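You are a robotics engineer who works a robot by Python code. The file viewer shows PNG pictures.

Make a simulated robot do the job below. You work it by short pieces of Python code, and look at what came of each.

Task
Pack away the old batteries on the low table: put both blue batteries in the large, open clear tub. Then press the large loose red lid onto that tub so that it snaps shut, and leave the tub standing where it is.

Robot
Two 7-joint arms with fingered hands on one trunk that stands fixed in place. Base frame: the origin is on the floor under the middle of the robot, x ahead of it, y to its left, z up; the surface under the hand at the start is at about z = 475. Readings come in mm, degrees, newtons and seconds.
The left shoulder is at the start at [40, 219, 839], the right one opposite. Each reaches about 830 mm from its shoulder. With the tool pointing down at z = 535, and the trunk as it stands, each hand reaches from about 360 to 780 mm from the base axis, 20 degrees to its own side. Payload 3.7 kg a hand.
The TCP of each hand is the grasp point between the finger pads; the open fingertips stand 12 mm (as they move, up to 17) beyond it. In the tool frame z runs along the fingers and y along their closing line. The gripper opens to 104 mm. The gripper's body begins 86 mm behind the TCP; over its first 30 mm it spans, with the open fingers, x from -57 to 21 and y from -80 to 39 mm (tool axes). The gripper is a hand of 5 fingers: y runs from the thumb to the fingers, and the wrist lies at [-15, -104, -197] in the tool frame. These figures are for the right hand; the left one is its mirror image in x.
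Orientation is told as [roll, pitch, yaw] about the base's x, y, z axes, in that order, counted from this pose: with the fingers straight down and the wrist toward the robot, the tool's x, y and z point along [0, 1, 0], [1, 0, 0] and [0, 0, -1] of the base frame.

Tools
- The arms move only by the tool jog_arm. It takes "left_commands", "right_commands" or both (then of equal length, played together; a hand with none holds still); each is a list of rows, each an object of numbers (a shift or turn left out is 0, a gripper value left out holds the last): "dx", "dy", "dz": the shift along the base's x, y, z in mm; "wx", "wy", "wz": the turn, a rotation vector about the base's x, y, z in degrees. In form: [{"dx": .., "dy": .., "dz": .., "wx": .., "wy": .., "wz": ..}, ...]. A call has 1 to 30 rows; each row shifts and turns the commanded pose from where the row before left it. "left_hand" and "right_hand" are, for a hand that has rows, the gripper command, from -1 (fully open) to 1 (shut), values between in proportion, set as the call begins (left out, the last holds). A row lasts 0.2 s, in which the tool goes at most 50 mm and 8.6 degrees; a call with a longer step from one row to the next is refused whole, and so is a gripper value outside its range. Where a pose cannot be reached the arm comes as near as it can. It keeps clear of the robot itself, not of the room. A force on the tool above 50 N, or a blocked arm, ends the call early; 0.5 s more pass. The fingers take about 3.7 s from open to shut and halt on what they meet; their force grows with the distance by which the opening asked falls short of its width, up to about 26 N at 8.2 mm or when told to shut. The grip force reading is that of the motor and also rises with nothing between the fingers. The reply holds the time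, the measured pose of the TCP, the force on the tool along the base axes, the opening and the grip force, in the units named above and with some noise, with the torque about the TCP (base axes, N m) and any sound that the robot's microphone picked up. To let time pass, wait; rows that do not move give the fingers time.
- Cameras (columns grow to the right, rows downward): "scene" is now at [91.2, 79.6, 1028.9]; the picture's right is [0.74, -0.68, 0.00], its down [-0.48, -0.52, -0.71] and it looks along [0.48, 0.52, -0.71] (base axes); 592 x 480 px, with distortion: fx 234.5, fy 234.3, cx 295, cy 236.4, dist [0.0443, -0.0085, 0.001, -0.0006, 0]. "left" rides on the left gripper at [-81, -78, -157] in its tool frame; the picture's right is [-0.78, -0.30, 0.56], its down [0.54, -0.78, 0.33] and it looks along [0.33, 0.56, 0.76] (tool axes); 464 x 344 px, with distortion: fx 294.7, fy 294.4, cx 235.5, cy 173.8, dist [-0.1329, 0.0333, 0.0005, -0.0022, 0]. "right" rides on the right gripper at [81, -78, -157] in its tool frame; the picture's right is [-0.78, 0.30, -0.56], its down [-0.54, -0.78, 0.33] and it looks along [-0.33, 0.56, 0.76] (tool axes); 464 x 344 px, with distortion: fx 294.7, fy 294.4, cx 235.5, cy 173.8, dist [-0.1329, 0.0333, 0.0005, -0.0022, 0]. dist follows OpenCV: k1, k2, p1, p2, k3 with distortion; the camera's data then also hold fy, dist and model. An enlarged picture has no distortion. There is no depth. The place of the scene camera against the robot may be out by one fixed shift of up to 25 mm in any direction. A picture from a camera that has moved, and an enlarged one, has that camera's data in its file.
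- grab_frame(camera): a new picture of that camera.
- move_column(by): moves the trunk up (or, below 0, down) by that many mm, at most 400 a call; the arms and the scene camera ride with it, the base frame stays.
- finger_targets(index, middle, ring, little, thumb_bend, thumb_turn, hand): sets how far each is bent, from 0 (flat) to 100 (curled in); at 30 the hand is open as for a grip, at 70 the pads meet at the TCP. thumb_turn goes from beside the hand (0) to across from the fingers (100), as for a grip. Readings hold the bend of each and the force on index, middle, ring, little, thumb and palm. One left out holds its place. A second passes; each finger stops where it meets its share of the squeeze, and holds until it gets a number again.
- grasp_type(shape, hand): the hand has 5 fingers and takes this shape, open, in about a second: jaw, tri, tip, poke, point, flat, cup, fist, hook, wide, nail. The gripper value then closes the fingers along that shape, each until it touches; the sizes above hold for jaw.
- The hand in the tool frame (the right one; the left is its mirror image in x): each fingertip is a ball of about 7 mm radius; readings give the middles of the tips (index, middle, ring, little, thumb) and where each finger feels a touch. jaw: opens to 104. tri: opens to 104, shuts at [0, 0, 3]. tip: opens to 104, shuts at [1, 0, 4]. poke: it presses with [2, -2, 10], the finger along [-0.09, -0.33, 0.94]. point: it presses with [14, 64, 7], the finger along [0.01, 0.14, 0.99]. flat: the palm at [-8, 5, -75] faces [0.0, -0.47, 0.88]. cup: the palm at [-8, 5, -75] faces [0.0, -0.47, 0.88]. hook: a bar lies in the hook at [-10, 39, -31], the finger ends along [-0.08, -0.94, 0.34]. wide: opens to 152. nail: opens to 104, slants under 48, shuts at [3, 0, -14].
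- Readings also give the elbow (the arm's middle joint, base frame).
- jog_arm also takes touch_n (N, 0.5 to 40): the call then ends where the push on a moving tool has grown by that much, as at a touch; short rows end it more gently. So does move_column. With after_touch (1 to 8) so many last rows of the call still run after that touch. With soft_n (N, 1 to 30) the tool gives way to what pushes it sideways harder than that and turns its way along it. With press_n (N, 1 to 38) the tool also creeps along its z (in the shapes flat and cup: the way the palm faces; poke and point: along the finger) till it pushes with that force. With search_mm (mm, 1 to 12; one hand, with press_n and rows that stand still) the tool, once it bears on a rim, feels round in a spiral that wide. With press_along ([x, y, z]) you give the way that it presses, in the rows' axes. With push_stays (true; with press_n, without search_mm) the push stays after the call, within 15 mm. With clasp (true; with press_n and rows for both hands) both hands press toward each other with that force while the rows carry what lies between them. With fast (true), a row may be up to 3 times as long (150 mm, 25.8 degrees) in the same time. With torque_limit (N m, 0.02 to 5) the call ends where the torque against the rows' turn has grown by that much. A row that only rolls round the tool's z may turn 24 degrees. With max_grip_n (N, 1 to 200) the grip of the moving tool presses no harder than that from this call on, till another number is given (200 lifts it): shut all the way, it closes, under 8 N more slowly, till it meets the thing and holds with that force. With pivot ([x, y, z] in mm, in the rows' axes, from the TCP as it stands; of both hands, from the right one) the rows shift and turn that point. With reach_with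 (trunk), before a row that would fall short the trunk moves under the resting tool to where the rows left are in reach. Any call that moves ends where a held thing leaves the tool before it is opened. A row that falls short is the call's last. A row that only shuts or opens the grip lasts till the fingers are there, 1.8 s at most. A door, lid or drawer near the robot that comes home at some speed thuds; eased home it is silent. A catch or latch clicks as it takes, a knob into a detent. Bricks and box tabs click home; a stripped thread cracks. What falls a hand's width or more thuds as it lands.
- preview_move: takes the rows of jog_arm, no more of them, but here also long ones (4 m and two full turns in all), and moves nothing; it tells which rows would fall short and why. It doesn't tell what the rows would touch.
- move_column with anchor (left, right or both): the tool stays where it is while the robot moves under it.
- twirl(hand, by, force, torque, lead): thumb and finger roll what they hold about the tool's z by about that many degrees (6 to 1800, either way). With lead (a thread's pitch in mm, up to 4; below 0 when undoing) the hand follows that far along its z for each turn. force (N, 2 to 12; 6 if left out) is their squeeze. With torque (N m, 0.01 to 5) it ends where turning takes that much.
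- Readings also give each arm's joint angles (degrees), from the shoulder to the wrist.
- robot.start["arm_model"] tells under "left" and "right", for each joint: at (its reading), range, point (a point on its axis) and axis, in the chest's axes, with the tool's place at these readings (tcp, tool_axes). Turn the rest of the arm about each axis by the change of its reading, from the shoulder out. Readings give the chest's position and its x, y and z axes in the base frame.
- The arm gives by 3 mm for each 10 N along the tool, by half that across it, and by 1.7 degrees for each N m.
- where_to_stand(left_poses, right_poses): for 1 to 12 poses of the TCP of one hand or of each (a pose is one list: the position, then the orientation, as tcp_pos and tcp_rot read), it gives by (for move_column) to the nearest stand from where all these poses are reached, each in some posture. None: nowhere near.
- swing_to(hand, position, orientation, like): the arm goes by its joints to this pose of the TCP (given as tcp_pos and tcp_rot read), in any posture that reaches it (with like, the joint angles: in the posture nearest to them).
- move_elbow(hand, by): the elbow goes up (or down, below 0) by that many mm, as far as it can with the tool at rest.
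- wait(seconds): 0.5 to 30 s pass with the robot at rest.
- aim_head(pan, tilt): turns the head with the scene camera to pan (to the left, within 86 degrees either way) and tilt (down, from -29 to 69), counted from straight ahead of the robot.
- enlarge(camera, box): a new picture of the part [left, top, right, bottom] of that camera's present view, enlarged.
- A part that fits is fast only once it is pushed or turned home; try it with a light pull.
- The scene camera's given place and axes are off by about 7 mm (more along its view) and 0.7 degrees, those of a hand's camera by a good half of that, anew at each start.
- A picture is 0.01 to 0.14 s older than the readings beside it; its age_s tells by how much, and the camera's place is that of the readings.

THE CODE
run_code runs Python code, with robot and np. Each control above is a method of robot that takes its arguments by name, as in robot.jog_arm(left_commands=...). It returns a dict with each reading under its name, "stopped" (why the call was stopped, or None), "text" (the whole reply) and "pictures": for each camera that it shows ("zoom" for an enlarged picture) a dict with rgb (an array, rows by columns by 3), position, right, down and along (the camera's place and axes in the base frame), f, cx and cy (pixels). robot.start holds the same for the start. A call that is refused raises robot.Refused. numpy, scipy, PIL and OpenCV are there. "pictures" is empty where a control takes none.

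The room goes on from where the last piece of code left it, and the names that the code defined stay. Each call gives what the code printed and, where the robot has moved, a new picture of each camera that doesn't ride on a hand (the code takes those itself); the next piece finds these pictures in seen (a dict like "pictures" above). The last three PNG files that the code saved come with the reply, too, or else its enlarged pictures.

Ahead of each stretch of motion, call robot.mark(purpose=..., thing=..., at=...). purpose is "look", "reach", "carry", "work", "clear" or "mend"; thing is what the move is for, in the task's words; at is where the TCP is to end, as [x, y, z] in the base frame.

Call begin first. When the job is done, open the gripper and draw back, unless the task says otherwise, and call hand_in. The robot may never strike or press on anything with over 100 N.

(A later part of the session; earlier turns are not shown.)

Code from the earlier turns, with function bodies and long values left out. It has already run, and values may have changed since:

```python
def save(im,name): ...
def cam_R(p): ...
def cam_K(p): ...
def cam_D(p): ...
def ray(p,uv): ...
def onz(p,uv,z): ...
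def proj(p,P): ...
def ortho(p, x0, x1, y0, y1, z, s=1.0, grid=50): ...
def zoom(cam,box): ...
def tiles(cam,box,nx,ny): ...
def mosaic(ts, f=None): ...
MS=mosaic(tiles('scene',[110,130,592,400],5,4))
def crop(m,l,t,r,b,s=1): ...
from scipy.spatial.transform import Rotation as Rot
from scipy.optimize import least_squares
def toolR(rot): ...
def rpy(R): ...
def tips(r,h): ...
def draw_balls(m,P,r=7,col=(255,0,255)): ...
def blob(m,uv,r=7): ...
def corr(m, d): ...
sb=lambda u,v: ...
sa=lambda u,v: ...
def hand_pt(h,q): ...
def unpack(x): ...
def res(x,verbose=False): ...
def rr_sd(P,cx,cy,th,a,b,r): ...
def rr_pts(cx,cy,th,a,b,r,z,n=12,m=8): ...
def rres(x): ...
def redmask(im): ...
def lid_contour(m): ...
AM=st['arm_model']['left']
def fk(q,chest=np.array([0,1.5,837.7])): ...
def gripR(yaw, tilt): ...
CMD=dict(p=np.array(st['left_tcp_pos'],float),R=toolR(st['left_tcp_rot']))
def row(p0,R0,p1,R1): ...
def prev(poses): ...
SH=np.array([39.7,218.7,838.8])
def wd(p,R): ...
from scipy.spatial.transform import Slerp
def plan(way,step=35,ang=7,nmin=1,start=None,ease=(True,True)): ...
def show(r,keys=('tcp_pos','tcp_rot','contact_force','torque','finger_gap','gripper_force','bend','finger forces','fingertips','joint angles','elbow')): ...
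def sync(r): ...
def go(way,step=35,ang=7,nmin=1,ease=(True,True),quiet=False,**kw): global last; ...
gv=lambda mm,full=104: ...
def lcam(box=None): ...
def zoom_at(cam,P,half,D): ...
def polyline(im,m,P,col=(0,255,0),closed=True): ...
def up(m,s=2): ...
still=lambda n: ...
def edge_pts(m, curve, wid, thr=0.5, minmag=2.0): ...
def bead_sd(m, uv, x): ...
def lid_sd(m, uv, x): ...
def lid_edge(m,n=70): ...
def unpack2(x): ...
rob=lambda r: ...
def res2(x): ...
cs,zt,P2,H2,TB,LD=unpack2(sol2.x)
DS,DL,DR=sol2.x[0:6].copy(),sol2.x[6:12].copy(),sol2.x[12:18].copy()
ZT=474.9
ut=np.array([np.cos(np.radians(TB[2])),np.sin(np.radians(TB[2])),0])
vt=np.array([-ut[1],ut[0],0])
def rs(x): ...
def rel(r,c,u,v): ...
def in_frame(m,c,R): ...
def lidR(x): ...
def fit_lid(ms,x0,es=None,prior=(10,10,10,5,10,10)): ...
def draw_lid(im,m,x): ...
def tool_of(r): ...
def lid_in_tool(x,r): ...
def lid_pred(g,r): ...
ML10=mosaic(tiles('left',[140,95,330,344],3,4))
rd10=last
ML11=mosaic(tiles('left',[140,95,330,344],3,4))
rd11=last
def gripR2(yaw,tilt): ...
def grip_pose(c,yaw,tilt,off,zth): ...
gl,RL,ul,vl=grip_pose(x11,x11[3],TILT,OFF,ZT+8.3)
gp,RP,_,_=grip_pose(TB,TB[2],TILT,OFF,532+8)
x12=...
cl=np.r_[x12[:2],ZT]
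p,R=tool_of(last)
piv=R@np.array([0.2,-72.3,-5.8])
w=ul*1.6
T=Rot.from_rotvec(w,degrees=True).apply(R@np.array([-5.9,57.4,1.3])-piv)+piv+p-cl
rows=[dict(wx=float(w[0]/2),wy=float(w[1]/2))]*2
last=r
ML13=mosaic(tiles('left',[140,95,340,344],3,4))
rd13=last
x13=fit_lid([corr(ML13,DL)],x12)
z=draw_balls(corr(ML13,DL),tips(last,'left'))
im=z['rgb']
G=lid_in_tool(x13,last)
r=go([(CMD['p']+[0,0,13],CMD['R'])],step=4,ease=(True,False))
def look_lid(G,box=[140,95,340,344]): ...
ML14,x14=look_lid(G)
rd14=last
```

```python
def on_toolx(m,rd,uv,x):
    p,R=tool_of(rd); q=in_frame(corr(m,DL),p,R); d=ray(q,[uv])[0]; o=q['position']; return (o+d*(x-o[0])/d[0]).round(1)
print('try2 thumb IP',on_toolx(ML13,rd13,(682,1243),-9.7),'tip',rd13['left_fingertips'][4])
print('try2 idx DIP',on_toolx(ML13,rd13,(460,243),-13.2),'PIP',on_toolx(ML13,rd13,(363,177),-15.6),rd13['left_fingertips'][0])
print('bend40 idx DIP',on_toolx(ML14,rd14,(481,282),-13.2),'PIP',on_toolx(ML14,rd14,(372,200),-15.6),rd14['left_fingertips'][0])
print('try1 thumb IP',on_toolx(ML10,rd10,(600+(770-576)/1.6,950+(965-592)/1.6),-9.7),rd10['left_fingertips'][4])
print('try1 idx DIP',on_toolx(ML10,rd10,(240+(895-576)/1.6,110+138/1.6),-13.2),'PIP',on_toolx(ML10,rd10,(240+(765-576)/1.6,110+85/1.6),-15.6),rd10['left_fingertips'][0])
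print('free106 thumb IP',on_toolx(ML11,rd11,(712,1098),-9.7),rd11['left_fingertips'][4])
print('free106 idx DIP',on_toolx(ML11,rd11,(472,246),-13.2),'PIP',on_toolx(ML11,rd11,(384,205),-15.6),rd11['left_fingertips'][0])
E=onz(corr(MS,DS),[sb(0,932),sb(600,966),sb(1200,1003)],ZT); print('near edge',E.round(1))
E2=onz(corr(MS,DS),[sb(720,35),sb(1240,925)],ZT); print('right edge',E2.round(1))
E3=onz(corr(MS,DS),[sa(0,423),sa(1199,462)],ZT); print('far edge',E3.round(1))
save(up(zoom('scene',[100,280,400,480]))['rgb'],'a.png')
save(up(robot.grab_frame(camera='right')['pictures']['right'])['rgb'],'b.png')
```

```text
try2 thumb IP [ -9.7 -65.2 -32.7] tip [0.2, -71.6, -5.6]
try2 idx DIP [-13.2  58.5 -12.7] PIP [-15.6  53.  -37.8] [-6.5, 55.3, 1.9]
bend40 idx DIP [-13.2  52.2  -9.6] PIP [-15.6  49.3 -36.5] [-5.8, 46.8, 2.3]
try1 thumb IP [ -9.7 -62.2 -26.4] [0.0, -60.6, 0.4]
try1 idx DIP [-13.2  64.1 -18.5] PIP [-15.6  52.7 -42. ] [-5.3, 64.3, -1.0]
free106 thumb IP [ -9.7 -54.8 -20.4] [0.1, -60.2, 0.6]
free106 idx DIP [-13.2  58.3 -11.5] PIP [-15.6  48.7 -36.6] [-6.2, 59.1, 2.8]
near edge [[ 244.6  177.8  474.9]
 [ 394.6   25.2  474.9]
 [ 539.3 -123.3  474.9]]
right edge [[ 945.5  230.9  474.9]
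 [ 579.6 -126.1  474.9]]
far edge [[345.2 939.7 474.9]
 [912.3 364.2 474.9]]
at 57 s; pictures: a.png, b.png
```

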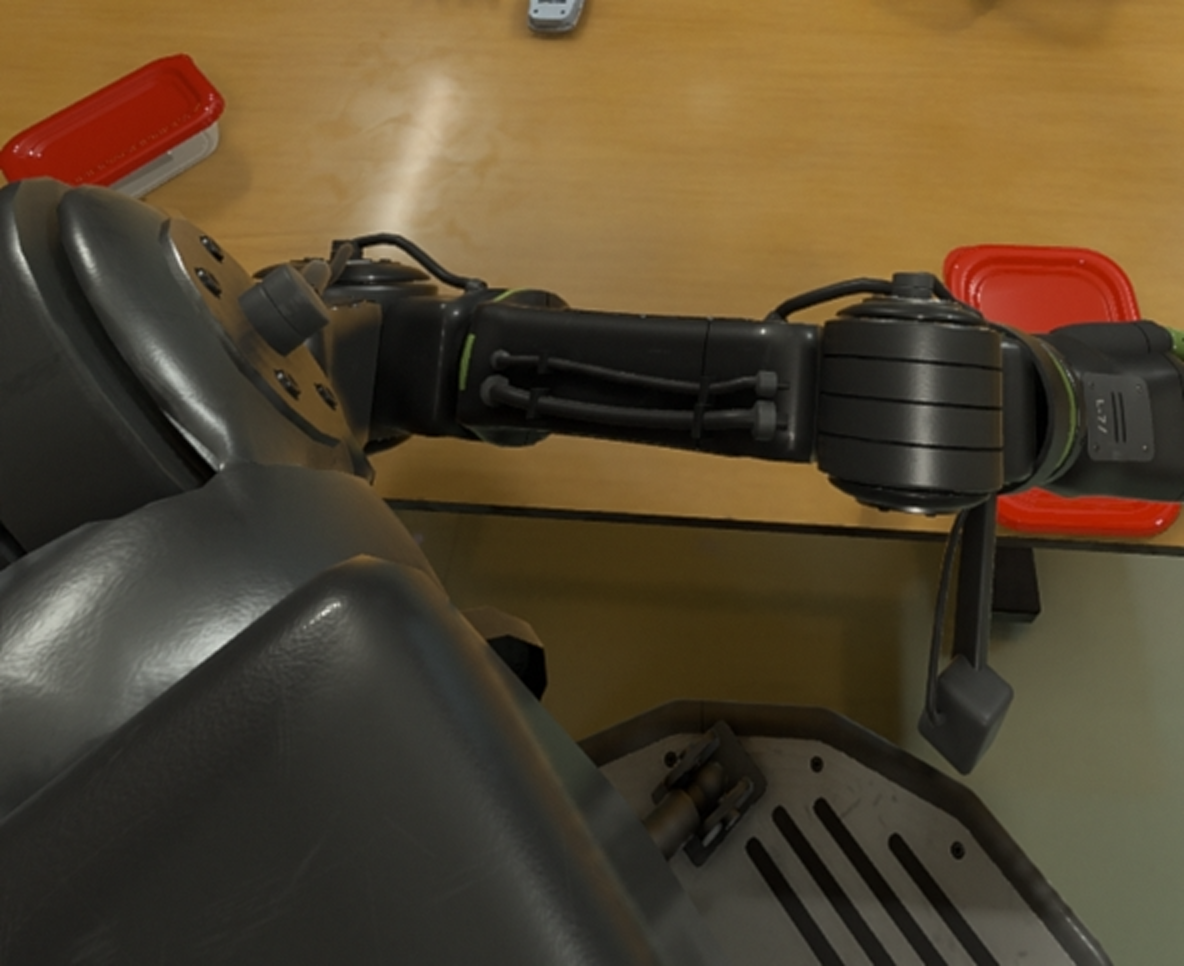

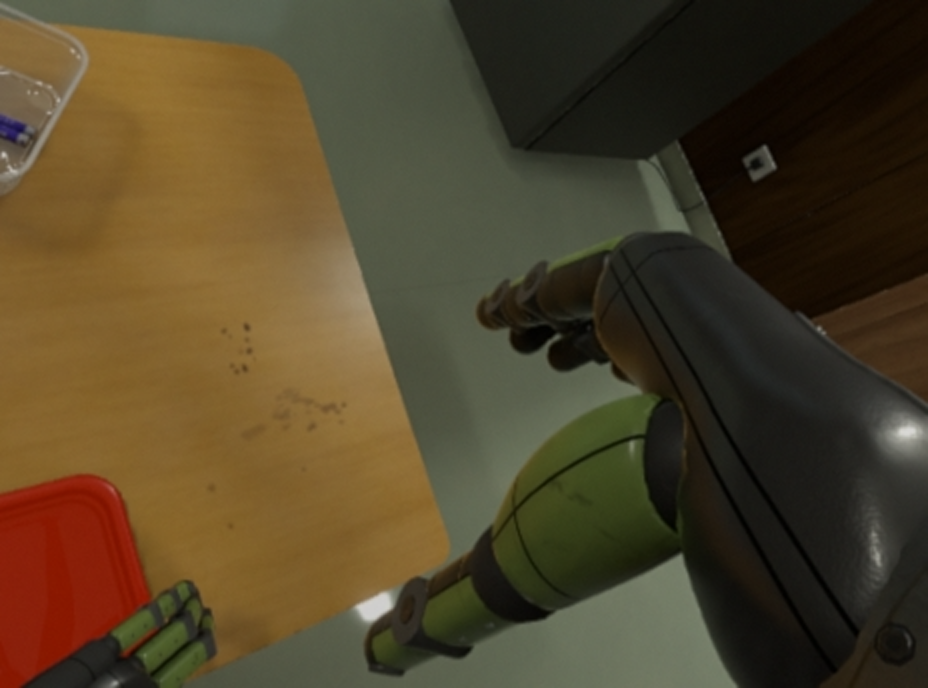

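```python
RNG=np.array(AM['range'])
def ik(p,R,q0,elb=None,w=0.0,lim=True):
    def f(q):
        t,Rt,pts=fk(q); r=[t-p,Rot.from_matrix(Rt@R.T).as_rotvec(degrees=True)*4,(q-q0)*0.003]
        if elb is not None: r.append([(swivel(pts)-elb)*w])
        return np.concatenate(r)
    s=least_squares(f,np.clip(q0,RNG[:,0]+.1,RNG[:,1]-.1),bounds=(RNG[:,0],RNG[:,1]) if lim else (-np.inf,np.inf),max_nfev=60)
    return s.x,np.linalg.norm(s.fun[:6])
def swivel(pts):
    a=pts[5]-pts[1]; a/=np.linalg.norm(a); d=np.array([0,0,-1.]); d=d-a*(d@a); d/=np.linalg.norm(d); l=np.cross(a,d); e=pts[3]-pts[1]
    return np.degrees(np.arctan2(e@l,e@d))
def upR(head,pitch=0):
    h=np.radians(head); z=np.array([np.cos(h),np.sin(h),0]); y=np.array([0,0,-1.]); R=np.c_[np.cross(y,z),y,z]
    return R@Rot.from_rotvec([-pitch,0,0],degrees=True).as_matrix()
print(upR(0,10).round(2))
te=(E[0]-E[2]); te/=np.linalg.norm(te); ne=np.array([te[1],-te[0],0]); print(te,ne,'lid centre from edge',(np.r_[x14[:2],ZT]-E[1])@ne)
c0=np.r_[x14[:2],ZT]; e0=c0-ne*((c0-E[1])@ne)
for head in (45,30,15,0,-15,-30):
    out=[]
    for s_ in (0,40,80,120,160,200,250,300,350,400,450):
        p=e0-14*ne+s_*te+[0,0,4]
        w=robot.where_to_stand(left_poses=[list(map(float,np.r_[p,rpy(upR(head,2))]))]); out.append((s_,w.get('by')))
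    print(head,out)
for head in (16,0,-15,-30,-45,-60):
    p=np.r_[TB[:2],555]-60*ut
    print('tub',head,robot.where_to_stand(left_poses=[list(map(float,np.r_[p,rpy(upR(head,8))]))]).get('by'))
```

```text
[[ 0.   -0.17  0.98]
 [-1.    0.    0.  ]
 [ 0.   -0.98 -0.17]]
[-0.69950018  0.71463242  0.        ] [0.71463242 0.69950018 0.        ] lid centre from edge 86.05619542261387
45 [(0, 0.0), (40, 0.0), (80, 0.0), (120, 0.0), (160, 0.0), (200, 100.0), (250, 100.0), (300, 100.0), (350, 0.0), (400, 0.0), (450, 0.0)]
30 [(0, 0.0), (40, 0.0), (80, 0.0), (120, 0.0), (160, 100.0), (200, 100.0), (250, 100.0), (300, 0.0), (350, 0.0), (400, 0.0), (450, 0.0)]
15 [(0, 0.0), (40, 0.0), (80, 0.0), (120, 100.0), (160, 100.0), (200, 100.0), (250, 0.0), (300, 0.0), (350, 0.0), (400, 0.0), (450, 0.0)]
0 [(0, 0.0), (40, 0.0), (80, 0.0), (120, 100.0), (160, 0.0), (200, 0.0), (250, 0.0), (300, 0.0), (350, 0.0), (400, 0.0), (450, 0.0)]
-15 [(0, 0.0), (40, 0.0), (80, 0.0), (120, 0.0), (160, 0.0), (200, 0.0), (250, 0.0), (300, 0.0), (350, 0.0), (400, 0.0), (450, 0.0)]
-30 [(0, 0.0), (40, 0.0), (80, 0.0), (120, 0.0), (160, 0.0), (200, 0.0), (250, 0.0), (300, 0.0), (350, 0.0), (400, 0.0), (450, 0.0)]
tub 16 0.0
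tub 0 0.0
tub -15 0.0
tub -30 0.0
tub -45 0.0
tub -60 None
at 57 s; pictures: scene
```

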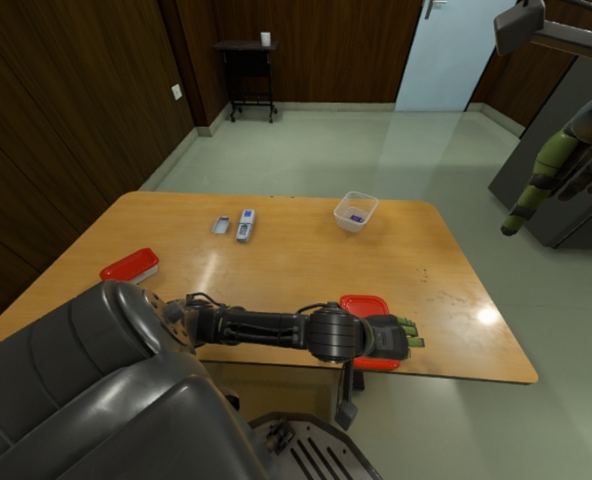

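```python
rng=np.random.default_rng(0)
def postures(p,R,sw=(0,20,40,60,80),n=7):
    out=[]
    for s_ in sw:
        sols=[]
        for k in range(n):
            q0=np.array([10,30,-30,110,rng.uniform(-160,160),rng.uniform(-100,100),rng.uniform(-170,170)])
            q,e=ik(p,R,q0,s_,1.0)
            if e<0.5 and abs(swivel(fk(q)[2])-s_)<3 and not any(np.abs(q-o).max()<5 for o in sols): sols.append(q)
        for q in sols: print('  sw',s_,q.round(0),'elbow',fk(q)[2][3].round(0),'wrist',fk(q)[2][5].round(0)); out.append(q)
    return out
qn=np.array(last['left_joint angles']); print('now swivel',swivel(fk(qn)[2]))
for head,s_ in ((45,0),(20,10),(0,20),(-15,30)):
    print('edge',head,s_); postures(e0-14*ne+s_*te+[0,0,4],upR(head,2))
    print('tub',head-29); postures(np.r_[TB[:2],555]-60*ut+s_*vt,upR(head-29,8),sw=(0,30,60))
```

```text
now swivel 39.397043123185185
edge 45 0
  sw 0 [   2.   -4.  -61.  103.  -54. -113.  -94.] elbow [ 59. 183. 524.] wrist [196. -69. 590.]
  sw 0 [  2.  -4. -61. 103. 126. 113.  86.] elbow [ 59. 183. 524.] wrist [196. -68. 590.]
tub 16
  sw 30 [  26.   27.   -8.   90.   13.  -70. -156.] elbow [183. 361. 593.] wrist [460. 333. 686.]
  sw 60 [  36.   46.  -37.   90.   24.  -63. -134.] elbow [187. 438. 663.] wrist [460. 333. 686.]
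  sw 60 [  36.   46.  -37.   90. -155.   63.   46.] elbow [187. 438. 663.] wrist [460. 333. 686.]
edge 20 10
  sw 0 [ -6.  12. -65. 120. 129.  97.  74.] elbow [ 18. 265. 525.] wrist [139.   6. 590.]
  sw 0 [  -6.   12.  -65.  120.  -51.  -97. -106.] elbow [ 18. 265. 525.] wrist [139.   6. 590.]
  sw 20 [  11.   17.  -80.  120.  -39. -109.  -93.] elbow [101. 292. 536.] wrist [139.   6. 590.]
  sw 20 [ 11.  17. -80. 120. 141. 109.  87.] elbow [101. 292. 536.] wrist [139.   6. 590.]
tub -9
  sw 0 [ 28.  13.  23.  85.  25. -78. 148.] elbow [202. 299. 577.] wrist [446. 420. 686.]
  sw 0 [  28.   13.   23.   85. -155.   78.  -32.] elbow [202. 299. 577.] wrist [446. 420. 686.]
  sw 30 [ 24.  32.   2.  85.  41. -66. 166.] elbow [167. 388. 602.] wrist [446. 420. 686.]
  sw 60 [  29.   51.  -25.   85. -126.   51.    3.] elbow [156. 460. 667.] wrist [446. 420. 686.]
edge 0 20
  sw 0 [ -14.   24.  -59.  130.  -45.  -77. -118.] elbow [-22. 335. 549.] wrist [115.  78. 590.]
  sw 0 [-14.  24. -59. 130. 135.  77.  62.] elbow [-22. 335. 549.] wrist [115.  78. 590.]
  sw 20 [   4.   31.  -77.  130.  -39.  -89. -104.] elbow [ 65. 366. 558.] wrist [115.  78. 590.]
  sw 20 [  4.  31. -77. 130. 141.  89.  76.] elbow [ 64. 366. 558.] wrist [115.  78. 590.]
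  sw 40 [  24.   32.  -98.  130.  -31. -100.  -88.] elbow [154. 369. 583.] wrist [115.  78. 590.]
  sw 40 [ 24.  32. -98. 130. 149. 100.  92.] elbow [154. 369. 583.] wrist [115.  78. 590.]
  sw 60 [  44.   26. -117.  130.  -19. -108.  -71.] elbow [234. 345. 621.] wrist [115.  78. 590.]
  sw 60 [  44.   26. -117.  130.  161.  108.  109.] elbow [234. 345. 621.] wrist [115.  78. 590.]
  sw 80 [  59.   16. -132.  130.   -6. -112.  -51.] elbow [297. 295. 668.] wrist [115.  78. 590.]
tub -29
  sw 0 [  35.   20.   27.   70. -141.   86.  -57.] elbow [222. 337. 607.] wrist [459. 491. 686.]
  sw 0 [ 35.  20.  27.  70.  39. -86. 123.] elbow [222. 337. 607.] wrist [459. 491. 686.]
  sw 30 [  30.   36.    4.   70. -119.   72.  -45.] elbow [184. 407. 627.] wrist [459. 491. 686.]
  sw 60 [ 34.  52. -24.  70. -98.  55. -39.] elbow [166. 465. 682.] wrist [459. 491. 686.]
  sw 60 [ 34.  52. -24.  70.  82. -55. 141.] elbow [166. 465. 682.] wrist [459. 491. 686.]
edge -15 30
  sw 0 [ -28.   28.  -42.  135.  -32.  -55. -137.] elbow [-80. 359. 580.] wrist [111. 136. 590.]
  sw 0 [-28.  28. -42. 135. 148.  55.  43.] elbow [-80. 359. 580.] wrist [111. 136. 590.]
  sw 20 [ -11.   40.  -61.  135.  -35.  -66. -119.] elbow [  0. 408. 587.] wrist [111. 136. 590.]
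  sw 20 [-11.  40. -61. 135. 145.  66.  61.] elbow [  0. 408. 587.] wrist [111. 136. 590.]
  sw 40 [ 12.  45. -86. 135. 145.  77.  78.] elbow [ 91. 428. 606.] wrist [111. 136. 590.]
  sw 40 [  12.   45.  -86.  135.  -35.  -77. -102.] elbow [ 91. 428. 606.] wrist [111. 136. 590.]
  sw 60 [  36.   42. -112.  135.  -31.  -87.  -86.] elbow [180. 418. 635.] wrist [111. 136. 590.]
  sw 60 [  36.   42. -112.  135.  149.   87.   94.] elbow [180. 418. 635.] wrist [111. 136. 590.]
  sw 80 [  55.   32. -133.  135.  156.   96.  111.] elbow [258. 377. 670.] wrist [111. 136. 590.]
  sw 80 [  55.   32. -133.  135.  -24.  -96.  -69.] elbow [258. 377. 670.] wrist [111. 136. 590.]
tub -44
  sw 0 [  44.   27.   25.   51. -136.   91.  -75.] elbow [246. 369. 649.] wrist [481. 541. 686.]
  sw 0 [ 44.  27.  25.  51.  44. -91. 105.] elbow [246. 369. 649.] wrist [481. 541. 686.]
  sw 30 [  40.   39.   -0.   51. -110.   80.  -68.] elbow [215. 418. 664.] wrist [481. 541. 686.]
  sw 30 [ 40.  39.  -0.  51.  70. -80. 112.] elbow [215. 418. 664.] wrist [481. 541. 686.]
  sw 60 [ 45.  51. -31.  51. -83.  66. -66.] elbow [200. 458. 704.] wrist [481. 541. 686.]
  sw 60 [ 45.  51. -31.  51.  97. -66. 114.] elbow [200. 458. 704.] wrist [481. 541. 686.]
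at 57 s; pictures: none, as the robot has not moved
```

```python
sync(last)
def seq(head,s_,rel_,pitch=0):
    pp=e0-14*ne+s_*te+[0,0,4]; R=upR(head,pitch); hz=R[:,2].copy(); hz[2]=0
    Rt=upR(16.2-rel_,pitch); Rt2=Rot.from_rotvec(vt*10,degrees=True).as_matrix()@Rt
    pt=np.r_[TB[:2],555]-60*ut
    return [(CMD['p']+[0,0,30],CMD['R']),(pp-40*ne,R),(pp,R),(pp+[0,0,90],R),(pt+[0,0,30],Rt),(pt,Rt2),(pt-45*ut,Rt2)]
for head,s_,rel_ in ((45,0,0),(35,0,10),(25,0,20),(15,0,30),(5,0,40),(25,0,0),(15,0,0),(5,0,0),(5,0,10),(-5,0,0),(-5,0,15),(-15,0,20)):
    print(head,s_,rel_,prev(seq(head,s_,rel_))['text'].split('\n')[0])
print(Rot.from_matrix(upR(10)@CMD['R'].T).as_rotvec(degrees=True))
```

```text
45 0 0 every row is in reach
35 0 10 every row is in reach
25 0 20 every row is in reach
15 0 30 left hand would fall short: row 4, 6 (row 4: the arm would meet the robot's body; short by 14.0 mm and 0.0 degrees; another posture of the arm reaches the last pose; with reach_with the robot looks for a place from which the rows are in reach)
5 0 40 left hand would fall short: row 4, 5 (row 4: the arm would meet the robot's body; short by 27.0 mm and 0.0 degrees; another posture of the arm reaches the last pose; with reach_with the robot looks for a place from which the rows are in reach)
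25 0 0 every row is in reach
15 0 0 left hand would fall short: row 4 (row 4: the arm would meet the robot's body; short by 14.0 mm and 0.0 degrees; another posture of the arm reaches the last pose; with reach_with the robot looks for a place from which the rows are in reach)
5 0 0 left hand would fall short: row 4 (row 4: the arm would meet the robot's body; short by 27.0 mm and 0.0 degrees; another posture of the arm reaches the last pose; with reach_with the robot looks for a place from which the rows are in reach)
5 0 10 left hand would fall short: row 4 (row 4: the arm would meet the robot's body; short by 27.0 mm and 0.0 degrees; another posture of the arm reaches the last pose; with reach_with the robot looks for a place from which the rows are in reach)
-5 0 0 left hand would fall short: row 4 (row 4: the arm would meet the robot's body; short by 33.0 mm and 0.0 degrees; another posture of the arm reaches the last pose; with reach_with the robot looks for a place from which the rows are in reach)
-5 0 15 left hand would fall short: row 4, 5 (row 4: the arm would meet the robot's body; short by 33.0 mm and 0.0 degrees; another posture of the arm reaches the last pose; with reach_with the robot looks for a place from which the rows are in reach)
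-15 0 20 left hand would fall short: row 4, 5 (row 4: the arm would meet the robot's body; short by 30.0 mm and 0.0 degrees; another posture of the arm reaches the last pose; with reach_with the robot looks for a place from which the rows are in reach)
[103.62788157 -13.27503779 -75.04352063]
at 57 s; pictures: scene
```

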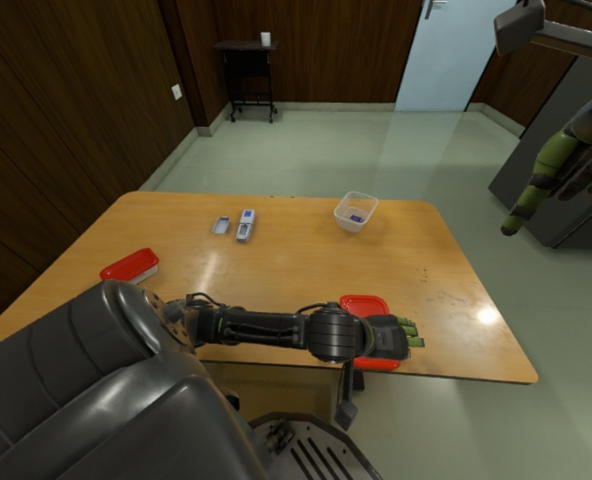

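```python
sync(last)
yl=45.0; ul=np.array([np.cos(np.radians(yl)),np.sin(np.radians(yl)),0]); vl=np.array([-ul[1],ul[0],0]); cl=np.r_[394.3,149.3,ZT]
RS=gripR(yl-90+4.5,15)
th_t=np.array([0,-29,6.5]); ix_t=np.array([-6,28,8.5])
RS=Rot.from_rotvec(-ul*2.5,degrees=True).as_matrix()@RS
mid=(th_t+ix_t)/2
ps=cl+(84.4+7.3+8)*ul+[0,0,8.5]-RS@mid
for q in (th_t,ix_t):
    T=ps+RS@q-cl; print(np.round([T@ul,T@vl,T[2]],1))
p=CMD['p']; sl=Slerp([0,1],Rot.from_matrix([CMD['R'],RS]))
way=[(np.r_[(p+0.12*(ps-p))[:2],512],sl(0.15).as_matrix()),(np.r_[(p+0.7*(ps-p))[:2],518],sl(0.75).as_matrix()),(ps+[0,0,13],RS)]
pv=robot.preview_move(left_commands=plan(way+[(ps,RS),(ps-54*ul,RS)],step=20)[0]); print(pv['text'])
if 'every row' in pv['text']:
    robot.mark(purpose='mend',thing='large red lid',at=[float(v) for v in ps])
    r=go(way,step=19,left_hand=gv(43,152)); rel(last,cl,ul,vl)
save(up(lcam())['rgb'],'a.png')
```

```text
[100.1  28.7   9. ]
[ 99.3 -28.7   8. ]
every row is in reach
left fingertips at the last pose, as now bent (base frame): [[460.0, 148.0, 490.0], [489.0, 142.0, 503.0], [498.0, 153.0, 510.0], [501.0, 164.0, 534.0], [372.0, 226.0, 495.0]]
t 59.4 stopped: None
   left_tcp_pos: [467.5, 220.2, 504.5]
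   left_tcp_rot: [14.9, -2.7, -40.5]
   left_contact_force: [0.8, 0.7, 0.2]
   left_torque: [-0.01, 0.0, 0.0]
   left_finger_gap: 43.0
   left_gripper_force: 0.1
   left_shape: wide
   left_bend: [54.0, 54.0, 54.0, 53.0, 54.0, 100.0]
   left_finger forces: [0.1, 0.0, 0.0, 0.0, 0.0, 0.1]
   left_fingertips: [[-6.3, 28.8, 3.4], [10.6, 28.7, 3.8], [27.3, 28.9, -1.0], [41.4, 31.4, -12.2], [-0.2, -29.0, 2.3]]
   left_joint angles: [17.1, 43.5, -25.6, 117.5, 37.6, -67.2, -6.1]
   left_elbow: [127.4, 431.2, 617.0]
   left joints allow a turn about the tool's z of: [200.0, -120.0]
   chest position: [0.6, 0.9, 837.9]
[[ 99.  -30.9  26.1]
 [115.3 -29.4  30. ]
 [130.2 -28.   38.9]
 [141.  -28.9  53.5]
 [100.   27.2  26. ]]
at 59 s; pictures: scene, a.png
```

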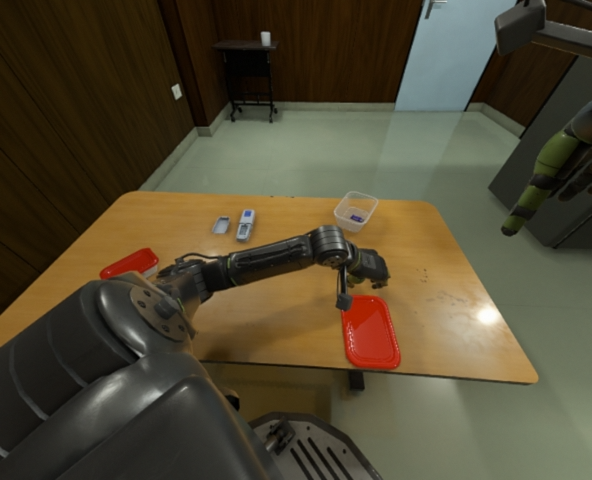

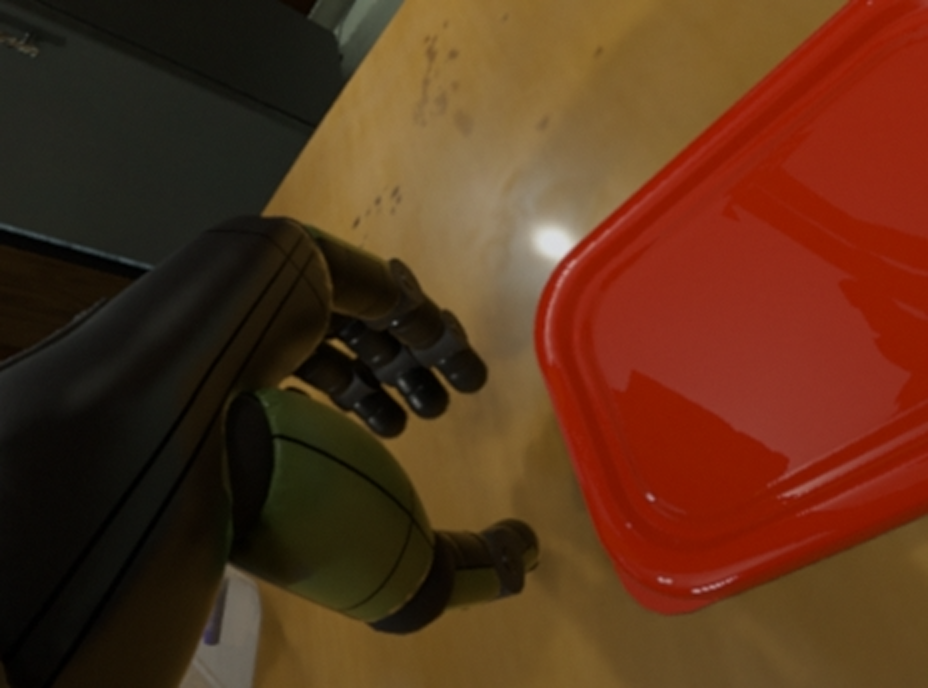

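```python
M=mosaic(tiles('left',[255,0,464,320],3,5)); x15=fit_lid([corr(M,DL)],x14); print(x15.round(2))
cl=np.r_[x15[:2],ZT]; rel(last,cl,ul,vl)
sync(last); T=tips(last,'left')[[0,4]].mean(0)-cl
p1=CMD['p']+(98-T@ul)*ul+(-0.5-T@vl)*vl+[0,0,7.8-T[2]]
r=go([(p1,RS)],step=9,quiet=True); print(r['stopped'],r['left_contact_force'],r['left_finger forces']); rel(last,cl,ul,vl)
T=tips(last,'left')[[0,4]].mean(0)-cl
if not r['stopped'] and 5.5<T[2]<10.5:
    sync(last); p2=CMD['p']+(84.4+7.3-42-T@ul)*ul+[0,0,7.6-T[2]]
    robot.mark(purpose='work',thing='large red lid',at=[float(v) for v in p2])
    r=go([(p2,RS)],step=7); rel(last,cl,ul,vl)
M16=mosaic(tiles('left',[215,0,464,320],3,5)); x16=fit_lid([corr(M16,DL)],np.r_[x15[:3]-42*ul,x15[3:]]); print(x16.round(2),'centre from edge',(x16[:3]-E[1])@ne)
MS16=zoom('scene',[325,295,425,400]); z=up(corr(MS16,DS)); draw_lid(z['rgb'],z,x16); save(z['rgb'],'a.png')
```

```text
n [232] [257] rms 0.09 sd [0.22 0.24 0.26 0.15 0.19 0.28]
[392.88 149.13 476.14  45.32   0.01   0.18]
[[100.1 -31.8  26.1]
 [116.5 -30.3  30. ]
 [131.3 -28.9  38.9]
 [142.2 -29.8  53.5]
 [101.2  26.3  26. ]]
None [0.4, -1.8, 5.2] [0.0, 0.0, 0.0, 0.1, 4.7, 0.1]
[[ 95.4 -28.    9.3]
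 [111.8 -26.6  13.2]
 [126.6 -25.3  22.1]
 [137.5 -26.4  36.7]
 [ 96.7  30.1   9.6]]
touch -
touch -
touch -
touch -
touch [96.3 33.2 -1.1]
t 62.7 stopped: None
   left_tcp_pos: [429.8, 187.1, 487.5]
   left_tcp_rot: [14.9, -2.5, -40.3]
   left_contact_force: [2.9, 2.0, 9.3]
   left_torque: [0.23, 0.19, -0.08]
   left_finger_gap: 43.5
   left_gripper_force: 0.1
   left_shape: wide
   left_bend: [54.0, 54.0, 54.0, 53.0, 53.0, 100.0]
   left_finger forces: [0.0, 0.1, 0.1, 0.1, 9.1, 0.0]
   left_fingertips: [[-6.3, 28.8, 3.4], [10.6, 28.7, 3.8], [27.3, 28.9, -1.0], [41.4, 31.4, -12.2], [2.4, -28.4, 3.6]]
   left_touch: [-, -, -, -, [-1.1, -33.0, 11.7]]
   left_joint angles: [11.8, 40.7, -28.3, 123.8, 28.6, -69.0, -0.6]
   left_elbow: [106.3, 417.6, 601.8]
   left joints allow a turn about the tool's z of: [220.0, -100.0]
   chest position: [0.1, 0.7, 838.0]
[[ 50.1 -28.6   9. ]
 [ 66.5 -27.   12.9]
 [ 81.3 -25.5  21.8]
 [ 92.2 -26.5  36.4]
 [ 53.9  29.2   8.5]]
touch -
touch -
touch -
touch -
touch [52.2 33.3 -0.4]
n [254] [275] rms 0.09 sd [0.22 0.2  0.19 0.1  0.14 0.18]
[362.11 122.65 476.01  41.9    0.05   0.16] centre from edge 44.916347030978685
at 63 s; pictures: scene, a.png
```

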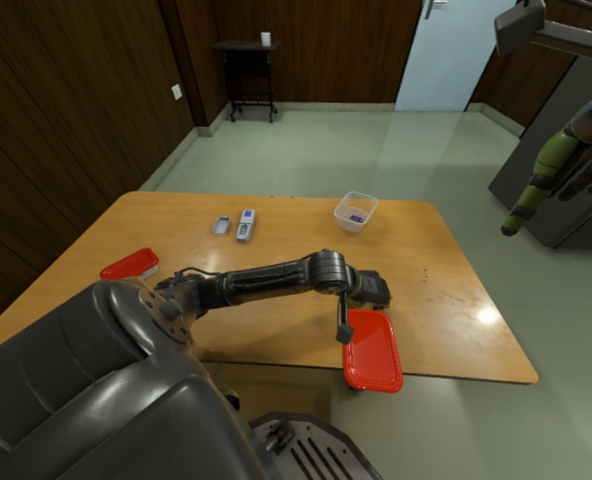

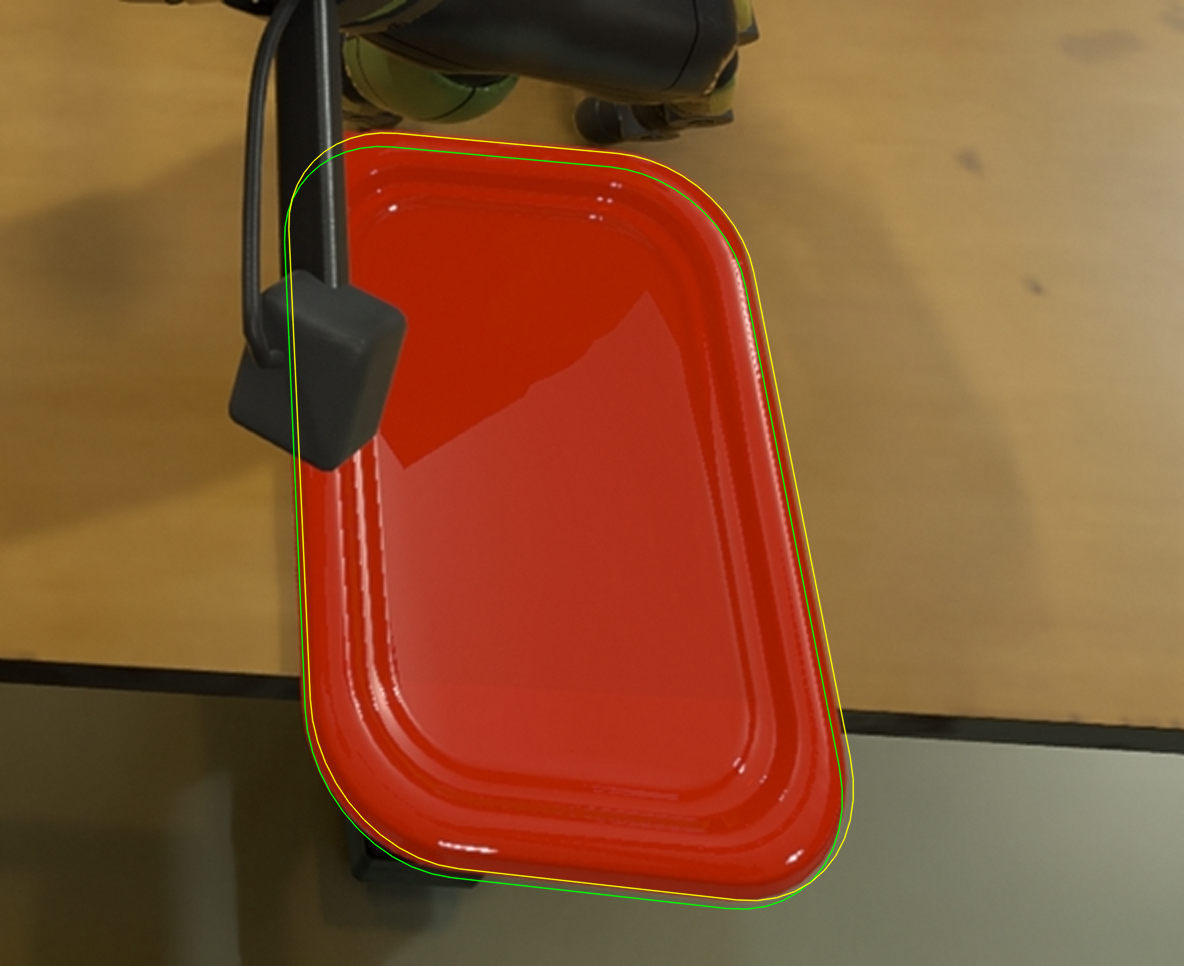

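```python
xs16=fit_lid([corr(MS16,DS)],np.r_[x16[:2],ZT,x16[3],0,0],prior=(10,10,0.1,5,0.1,0.1)); print(xs16.round(2),(xs16[:3]-E[1])@ne)
sync(last)
yl=41.9; ul=np.array([np.cos(np.radians(yl)),np.sin(np.radians(yl)),0]); vl=np.array([-ul[1],ul[0],0]); cl=np.r_[(x16[:2]+xs16[:2])/2,ZT]
HP=np.array([[-6,29,4,9],[11,29,4,9],[27,29,-1,9],[42,31,-12,9],[0,-29,3,10],[0,-42,-13,11],[0,-35,-45,14],[0,-30,-75,22],
  [-6,42,-30,11],[11,44,-28,11],[28,42,-32,11],[45,38,-42,10],[-6,28,-77,15],[45,22,-80,15],[15,-40,-115,40],[15,-104,-197,58],[-85,-84,-165,30]],float)
def box_d(P,lo,hi):
    q=np.maximum(lo-P,P-hi); return np.linalg.norm(np.maximum(q,0),axis=1)+np.minimum(q.max(1),0)
def clear(p,R):
    P=p+HP[:,:3]@R.T
    T=np.c_[(P-E[1])@ne,(P-E[1])@te,P[:,2]-ZT]; dt=box_d(T,np.array([0,-240,-60]),np.array([610,1100,0]))-HP[:,3]
    L=np.c_[(P-cl)@ul,(P-cl)@vl,P[:,2]-ZT]; dl=box_d(L,np.array([-85,-59,0]),np.array([85,59,8]))-HP[:,3]
    return dt.min().round(),dl.min().round()
HEAD=35; RU=upR(HEAD,0)
pin=cl+(-84.4+22.5)*ul+[0,0,5.5]+1.0*vl; pre=pin-48*ul
sl=Slerp([0,1],Rot.from_matrix([CMD['R'],RU])); p=CMD['p']; S_=lambda s:sl(s).as_matrix()
way=[(p+3*ul+[0,0,22],S_(0.02)),(cl+0*ul-25*vl+[0,0,62],S_(0.25)),(cl-70*ul-45*vl+[0,0,62],S_(0.55)),(cl-112*ul-28*vl+[0,0,36],S_(0.8)),(pre,RU)]
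rows,poses=plan(way,step=30,ang=7); print(len(rows))
q=np.array(last['left_joint angles'])
for p1,R1_ in poses:
    q,e=ik(p1,R1_,q); print(p1.round(),clear(p1,R1_),q.round(),round(e,1),fk(q)[2][5].round())
print(robot.preview_move(left_commands=rows+[row(pre,RU,pin,RU)])['text'])
```

```text
n [232] [284] rms 0.2 sd [0.06 0.04 0.09 0.06 0.06 0.08]
[363.47 124.12 474.95  41.94  -0.16  -0.07] 46.92103389553999
20
[431. 189. 500.] (np.float64(11.0), np.float64(5.0)) [ 14.  41. -28. 125.  30. -71.  -1.] 0.0 [323. 232. 690.]
[431. 188. 513.] (np.float64(24.0), np.float64(17.0)) [ 17.  41. -30. 126.  31. -76.  -2.] 0.0 [325. 226. 706.]
[422. 173. 524.] (np.float64(32.0), np.float64(24.0)) [ 21.  39. -34. 128.  28. -83.  -4.] 0.0 [319. 198. 721.]
[406. 147. 531.] (np.float64(37.0), np.float64(29.0)) [ 26.  34. -41. 130.  24. -92.  -5.] 0.0 [306. 160. 731.]
[389. 120. 536.] (np.float64(39.0), np.float64(31.0)) [  30.   29.  -48.  131.   20. -101.   -6.] 0.0 [291. 119. 737.]
[377. 101. 537.] (np.float64(38.0), np.float64(30.0)) [  33.   24.  -54.  131.   17. -107.   -7.] 0.0 [281.  87. 738.]
[369.  87. 537.] (np.float64(35.0), np.float64(27.0)) [  35.   20.  -60.  129.   15. -111.  -10.] 0.0 [273.  59. 737.]
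[362.  73. 537.] (np.float64(33.0), np.float64(25.0)) [  40.   17.  -66.  127.   15. -115.  -10.] 0.0 [265.  32. 734.]
[356.  61. 537.] (np.float64(33.0), np.float64(23.0)) [  52.   16.  -79.  124.   24. -115.   -1.] 0.0 [257.   7. 731.]
[349.  51. 537.] (np.float64(36.0), np.float64(21.0)) [  59.   13.  -88.  122.   31. -115.    4.] 0.0 [248. -15. 726.]
[341.  44. 537.] (np.float64(40.0), np.float64(20.0)) [  65.    8.  -95.  120.   37. -115.    6.] 0.0 [237. -33. 719.]
[332.  38. 535.] (np.float64(45.0), np.float64(16.0)) [  69.    4. -101.  118.   42. -115.    7.] 0.0 [224. -49. 710.]
[322.  34. 530.] (np.float64(49.0), np.float64(13.0)) [  72.   -0. -106.  116.   45. -115.    7.] 0.0 [209. -63. 697.]
[311.  30. 523.] (np.float64(53.0), np.float64(14.0)) [  73.   -5. -111.  114.   48. -115.    7.] 0.0 [193. -75. 681.]
[302.  28. 515.] (np.float64(58.0), np.float64(16.0)) [  73.   -9. -115.  112.   51. -115.    5.] 0.0 [178. -84. 663.]
[295.  28. 507.] (np.float64(60.0), np.float64(19.0)) [  74.  -13. -120.  110.   53. -115.    3.] 0.0 [164. -89. 645.]
[289.  32. 499.] (np.float64(61.0), np.float64(21.0)) [  73.  -16. -124.  108.   54. -115.    1.] 0.0 [151. -89. 627.]
[284.  40. 491.] (np.float64(57.0), np.float64(21.0)) [  72.  -18. -129.  107.   55. -115.   -1.] 0.0 [139. -84. 607.]
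[281.  47. 484.] (np.float64(53.0), np.float64(21.0)) [  72.  -19. -132.  107.   55. -115.   -3.] 0.0 [131. -78. 592.]
[280.  51. 480.] (np.float64(50.0), np.float64(22.0)) [  71.  -20. -134.  106.   55. -115.   -4.] 0.0 [127. -75. 585.]
every row is in reach
left fingertips at the last pose, as now bent (base frame): [[315.0, 90.0, 449.0], [325.0, 76.0, 449.0], [331.0, 61.0, 449.0], [330.0, 42.0, 447.0], [319.0, 83.0, 507.0]]
at 63 s; pictures: scene
```

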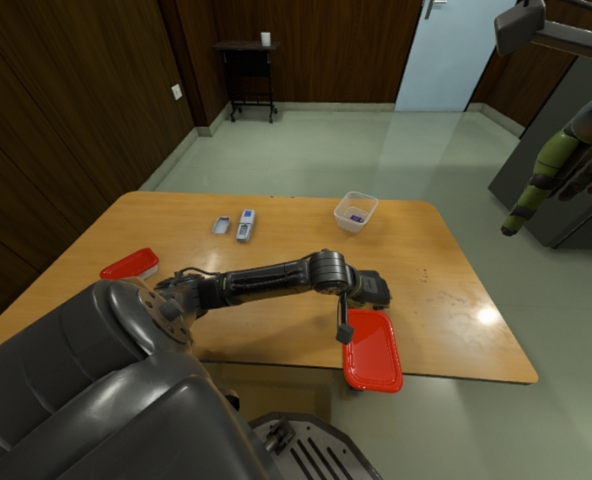

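```python
def j6range(p,R):
    w=p+R@np.array([15,-104,-197.]); a=w-SH; d=np.linalg.norm(a); a/=d
    l1,l2=317.9,293.5; x=(l1*l1-l2*l2+d*d)/(2*d); h=np.sqrt(max(l1*l1-x*x,0))
    dn=np.array([0,0,-1.]); dn=dn-a*(dn@a); dn/=np.linalg.norm(dn); l=np.cross(a,dn); ax=R@np.array([0,.602,.798]); out=[]
    for s_ in (0,15,30,45,60,90):
        e=SH+a*x+h*(dn*np.cos(np.radians(s_))+l*np.sin(np.radians(s_))); f=(w-e)/l2; out.append(int(round(np.degrees(np.arccos(f@ax)))))
    return out,int(d),w.round()
def Rv(ax,deg): return Rot.from_rotvec(np.array(ax)*deg,degrees=True).as_matrix()
for HEAD in (27,):
    RU=upR(HEAD,0); pre=pin-44*RU[:,2]
    Rm=upR(2,42); sl=Slerp([0,1],Rot.from_matrix([CMD['R'],Rm])); S_=lambda s:sl(s).as_matrix()
    way=[(p+3*ul+[0,0,22],S_(0.02)),(cl+10*ul-15*vl+[0,0,56],S_(0.4)),(cl-62*ul-22*vl+[0,0,56],Rm),(cl-100*ul-6*vl+[0,0,32],upR(16,18)),(pre,RU)]
    rows,poses=plan(way,step=30,ang=7); print(HEAD,len(rows))
    for p1,R1_ in poses+[(pin,RU)]: print(p1.round(),[float(c) for c in clear(p1,R1_)],j6range(p1,R1_))
    Rt=upR(16.2-(yl-HEAD)); pt=np.r_[TB[:2],560]-62*ut
    more=[(pin,RU),(pin+[0,0,25],RU),(pin+[60,40,80],Rv([0,0,1],-5)@RU),(pt+[0,0,20],Rt),(pt,Rv(vt,12)@Rt),(pt-15*ut-[0,0,5],Rv(vt,40)@Rt),(pt-40*ut-[0,0,20],Rv(vt,40)@Rt)]
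    a,b=pre,RU
    for m in more: rows.append(row(a,b,*m)); a,b=m
    print(len(rows),robot.preview_move(left_commands=rows)['text'])
```

```text
27 29
[431. 188. 500.] [11.0, 5.0] ([86, 82, 76, 70, 63, 48], 320, array([323., 234., 690.]))
[432. 189. 512.] [23.0, 16.0] ([89, 85, 79, 72, 64, 49], 317, array([326., 234., 703.]))
[429. 185. 517.] [27.0, 19.0] ([93, 88, 81, 74, 66, 49], 314, array([327., 230., 711.]))
[423. 176. 522.] [30.0, 22.0] ([96, 91, 84, 77, 68, 51], 310, array([325., 221., 717.]))
[415. 165. 525.] [32.0, 24.0] ([98, 93, 87, 79, 71, 52], 304, array([321., 209., 723.]))
[406. 153. 528.] [33.0, 25.0] ([101, 96, 90, 82, 73, 54], 298, array([316., 195., 728.]))
[397. 140. 530.] [33.0, 25.0] ([103, 99, 92, 84, 76, 57], 293, array([311., 180., 732.]))
[388. 129. 531.] [33.0, 25.0] ([105, 101, 95, 87, 78, 59], 290, array([306., 166., 735.]))
[381. 120. 531.] [32.0, 24.0] ([108, 103, 97, 89, 80, 61], 288, array([302., 155., 737.]))
[376. 114. 531.] [30.0, 22.0] ([110, 106, 99, 92, 82, 62], 288, array([300., 145., 738.]))
[372. 108. 531.] [29.0, 21.0] ([112, 108, 102, 94, 85, 64], 288, array([298., 136., 740.]))
[368. 103. 531.] [28.0, 20.0] ([114, 110, 104, 96, 87, 66], 289, array([296., 126., 741.]))
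[364.  98. 531.] [26.0, 18.0] ([116, 112, 106, 98, 89, 68], 290, array([294., 117., 742.]))
[361.  93. 531.] [25.0, 17.0] ([117, 114, 108, 101, 91, 70], 291, array([291., 107., 743.]))
[358.  89. 531.] [25.0, 17.0] ([119, 116, 111, 103, 94, 72], 292, array([289.,  98., 743.]))
[354.  85. 531.] [24.0, 16.0] ([121, 118, 113, 105, 96, 74], 293, array([285.,  89., 743.]))
[351.  81. 531.] [25.0, 15.0] ([122, 120, 115, 108, 98, 76], 294, array([281.,  81., 743.]))
[347.  77. 531.] [26.0, 15.0] ([124, 122, 117, 110, 100, 78], 294, array([276.,  72., 743.]))
[342.  73. 531.] [27.0, 15.0] ([125, 124, 119, 112, 103, 81], 294, array([270.,  64., 742.]))
[337.  69. 531.] [29.0, 15.0] ([126, 126, 122, 114, 105, 83], 293, array([263.,  56., 741.]))
[331.  66. 531.] [31.0, 15.0] ([127, 127, 124, 117, 108, 85], 292, array([255.,  48., 740.]))
[323.  61. 529.] [34.0, 11.0] ([122, 124, 123, 118, 110, 90], 284, array([227.,  35., 729.]))
[312.  57. 523.] [38.0, 4.0] ([117, 121, 121, 118, 113, 95], 283, array([198.,  22., 711.]))
[301.  54. 515.] [43.0, 3.0] ([112, 118, 120, 120, 116, 101], 289, array([171.,   8., 690.]))
[293.  52. 507.] [47.0, 8.0] ([109, 116, 120, 121, 119, 106], 301, array([148.,  -5., 667.]))
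[286.  53. 499.] [48.0, 10.0] ([108, 116, 121, 124, 123, 111], 321, array([131., -19., 643.]))
[281.  57. 491.] [47.0, 13.0] ([107, 116, 123, 126, 126, 115], 343, array([118., -30., 616.]))
[278.  61. 484.] [45.0, 16.0] ([107, 116, 123, 127, 128, 118], 360, array([111., -37., 595.]))
[277.  63. 480.] [43.0, 18.0] ([107, 116, 124, 128, 129, 119], 369, array([108., -40., 584.]))
[316.  83. 480.] [1.0, 14.0] ([100, 109, 117, 122, 123, 117], 365, array([147., -20., 584.]))
Traceback (most recent call last):
  File "code47", line 20, in <module>
    print(len(rows),robot.preview_move(left_commands=rows)['text'])
                    ~~~~~~~~~~~~~~~~~~^^^^^^^^^^^^^^^^^^^^
Refused: the rows must be a list of 1 to 30 entries
at 63 s; pictures: none, as the robot has not moved
```

```python
def prev_poses(poses,more):
    k=int(np.ceil(len(poses)/(30-len(more))))
    return prev(poses[::-1][::k][::-1]+more)['text'].split('\n')[0]
HEAD=25; RU=upR(HEAD,0); pre=pin-40*RU[:,2]
Rm=upR(-22,30); sl=Slerp([0,1],Rot.from_matrix([CMD['R'],Rm])); S_=lambda s:sl(s).as_matrix()
way=[(p+3*ul+[0,0,22],S_(0.02)),(cl+5*ul-22*vl+[0,0,58],S_(0.4)),(cl-80*ul-40*vl+[0,0,56],Rm),(cl-112*ul-22*vl+[0,0,22],upR(-6,6)),(pre,RU)]
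rows,poses=plan(way,step=30,ang=7.5); print(HEAD,len(rows))
for p1,R1_ in poses+[(pin,RU)]: print(p1.round(),[float(c) for c in clear(p1,R1_)],j6range(p1,R1_))
Rt=upR(16.2-(yl-HEAD)); pt=np.r_[TB[:2],560]-62*ut
more=[(pin,RU),(pin+[0,0,25],RU),(pin+[60,40,80],Rv([0,0,1],-10)@RU),(pt+[0,0,20],Rt),(pt,Rv(vt,12)@Rt),(pt-15*ut-[0,0,5],Rv(vt,40)@Rt),(pt-40*ut-[0,0,20],Rv(vt,40)@Rt)]
print(prev_poses(poses,more))
print(robot.preview_move(left_commands=rows)['text'])
for m in more[3:]: print(m[0].round()); postures(*m,sw=(30,60,80),n=5)
```

```text
25 32
[431. 188. 500.] [11.0, 5.0] ([86, 81, 76, 69, 62, 48], 319, array([322., 233., 690.]))
[432. 189. 512.] [23.0, 16.0] ([89, 84, 78, 71, 64, 49], 315, array([323., 234., 701.]))
[429. 185. 517.] [27.0, 19.0] ([91, 86, 80, 73, 65, 49], 310, array([321., 229., 708.]))
[424. 177. 522.] [31.0, 23.0] ([92, 87, 81, 74, 67, 50], 304, array([317., 220., 713.]))
[418. 167. 526.] [33.0, 25.0] ([94, 89, 83, 76, 68, 52], 297, array([311., 209., 717.]))
[410. 154. 529.] [34.0, 26.0] ([95, 91, 85, 78, 70, 54], 289, array([303., 196., 720.]))
[402. 141. 531.] [35.0, 27.0] ([96, 92, 86, 80, 72, 56], 282, array([295., 182., 723.]))
[393. 129. 532.] [34.0, 26.0] ([97, 93, 88, 81, 74, 58], 277, array([287., 168., 724.]))
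[386. 118. 533.] [33.0, 25.0] ([98, 95, 90, 83, 76, 60], 272, array([280., 156., 725.]))
[381. 109. 533.] [32.0, 24.0] ([99, 96, 91, 85, 77, 62], 269, array([274., 147., 725.]))
[376. 102. 533.] [30.0, 22.0] ([100, 97, 92, 86, 79, 63], 268, array([269., 139., 725.]))
[372.  96. 533.] [29.0, 21.0] ([101, 98, 94, 88, 80, 64], 266, array([265., 131., 725.]))
[368.  89. 533.] [27.0, 19.0] ([102, 100, 95, 89, 82, 66], 265, array([260., 123., 725.]))
[365.  82. 533.] [26.0, 18.0] ([103, 101, 97, 91, 84, 67], 265, array([256., 116., 725.]))
[362.  76. 533.] [25.0, 16.0] ([104, 102, 98, 92, 85, 69], 265, array([253., 109., 725.]))
[358.  70. 533.] [25.0, 15.0] ([105, 103, 99, 94, 87, 70], 265, array([249., 102., 724.]))
[355.  65. 532.] [26.0, 14.0] ([106, 105, 101, 95, 88, 72], 264, array([245.,  96., 724.]))
[352.  59. 532.] [27.0, 13.0] ([107, 106, 102, 97, 90, 73], 264, array([240.,  90., 723.]))
[348.  54. 532.] [28.0, 13.0] ([108, 107, 104, 99, 92, 75], 264, array([236.,  85., 723.]))
[344.  50. 532.] [30.0, 12.0] ([109, 108, 105, 100, 93, 77], 263, array([231.,  80., 722.]))
[340.  46. 531.] [32.0, 12.0] ([109, 109, 107, 102, 95, 78], 262, array([226.,  76., 721.]))
[335.  43. 531.] [34.0, 12.0] ([110, 110, 108, 103, 97, 80], 260, array([220.,  73., 720.]))
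[329.  40. 531.] [37.0, 11.0] ([109, 110, 108, 104, 99, 83], 256, array([209.,  70., 717.]))
[320.  37. 525.] [39.0, 5.0] ([100, 103, 104, 103, 100, 89], 253, array([180.,  62., 696.]))
[309.  34. 514.] [44.0, 3.0] ([91, 96, 100, 102, 102, 95], 261, array([150.,  54., 670.]))
[299.  33. 503.] [50.0, 10.0] ([86, 93, 99, 103, 105, 102], 277, array([124.,  44., 641.]))
[293.  32. 496.] [53.0, 15.0] ([85, 94, 101, 107, 110, 108], 297, array([106.,  31., 618.]))
[288.  36. 491.] [54.0, 18.0] ([91, 100, 108, 113, 116, 112], 316, array([101.,  10., 609.]))
[284.  43. 486.] [52.0, 19.0] ([96, 106, 113, 118, 121, 115], 333, array([ 98.,  -6., 600.]))
[281.  53. 483.] [47.0, 18.0] ([101, 110, 118, 123, 124, 117], 348, array([100., -20., 592.]))
[280.  61. 481.] [42.0, 17.0] ([104, 113, 121, 125, 127, 118], 358, array([105., -28., 587.]))
[280.  66. 480.] [39.0, 16.0] ([105, 115, 122, 127, 128, 119], 362, array([108., -31., 584.]))
[316.  83. 480.] [1.0, 14.0] ([98, 107, 115, 120, 122, 116], 360, array([144., -14., 584.]))
every row is in reach
Traceback (most recent call last):
  File "code48", line 13, in <module>
    print(robot.preview_move(left_commands=rows)['text'])
          ~~~~~~~~~~~~~~~~~~^^^^^^^^^^^^^^^^^^^^
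Refused: the rows must be a list of 1 to 30 entries
at 63 s; pictures: scene
```

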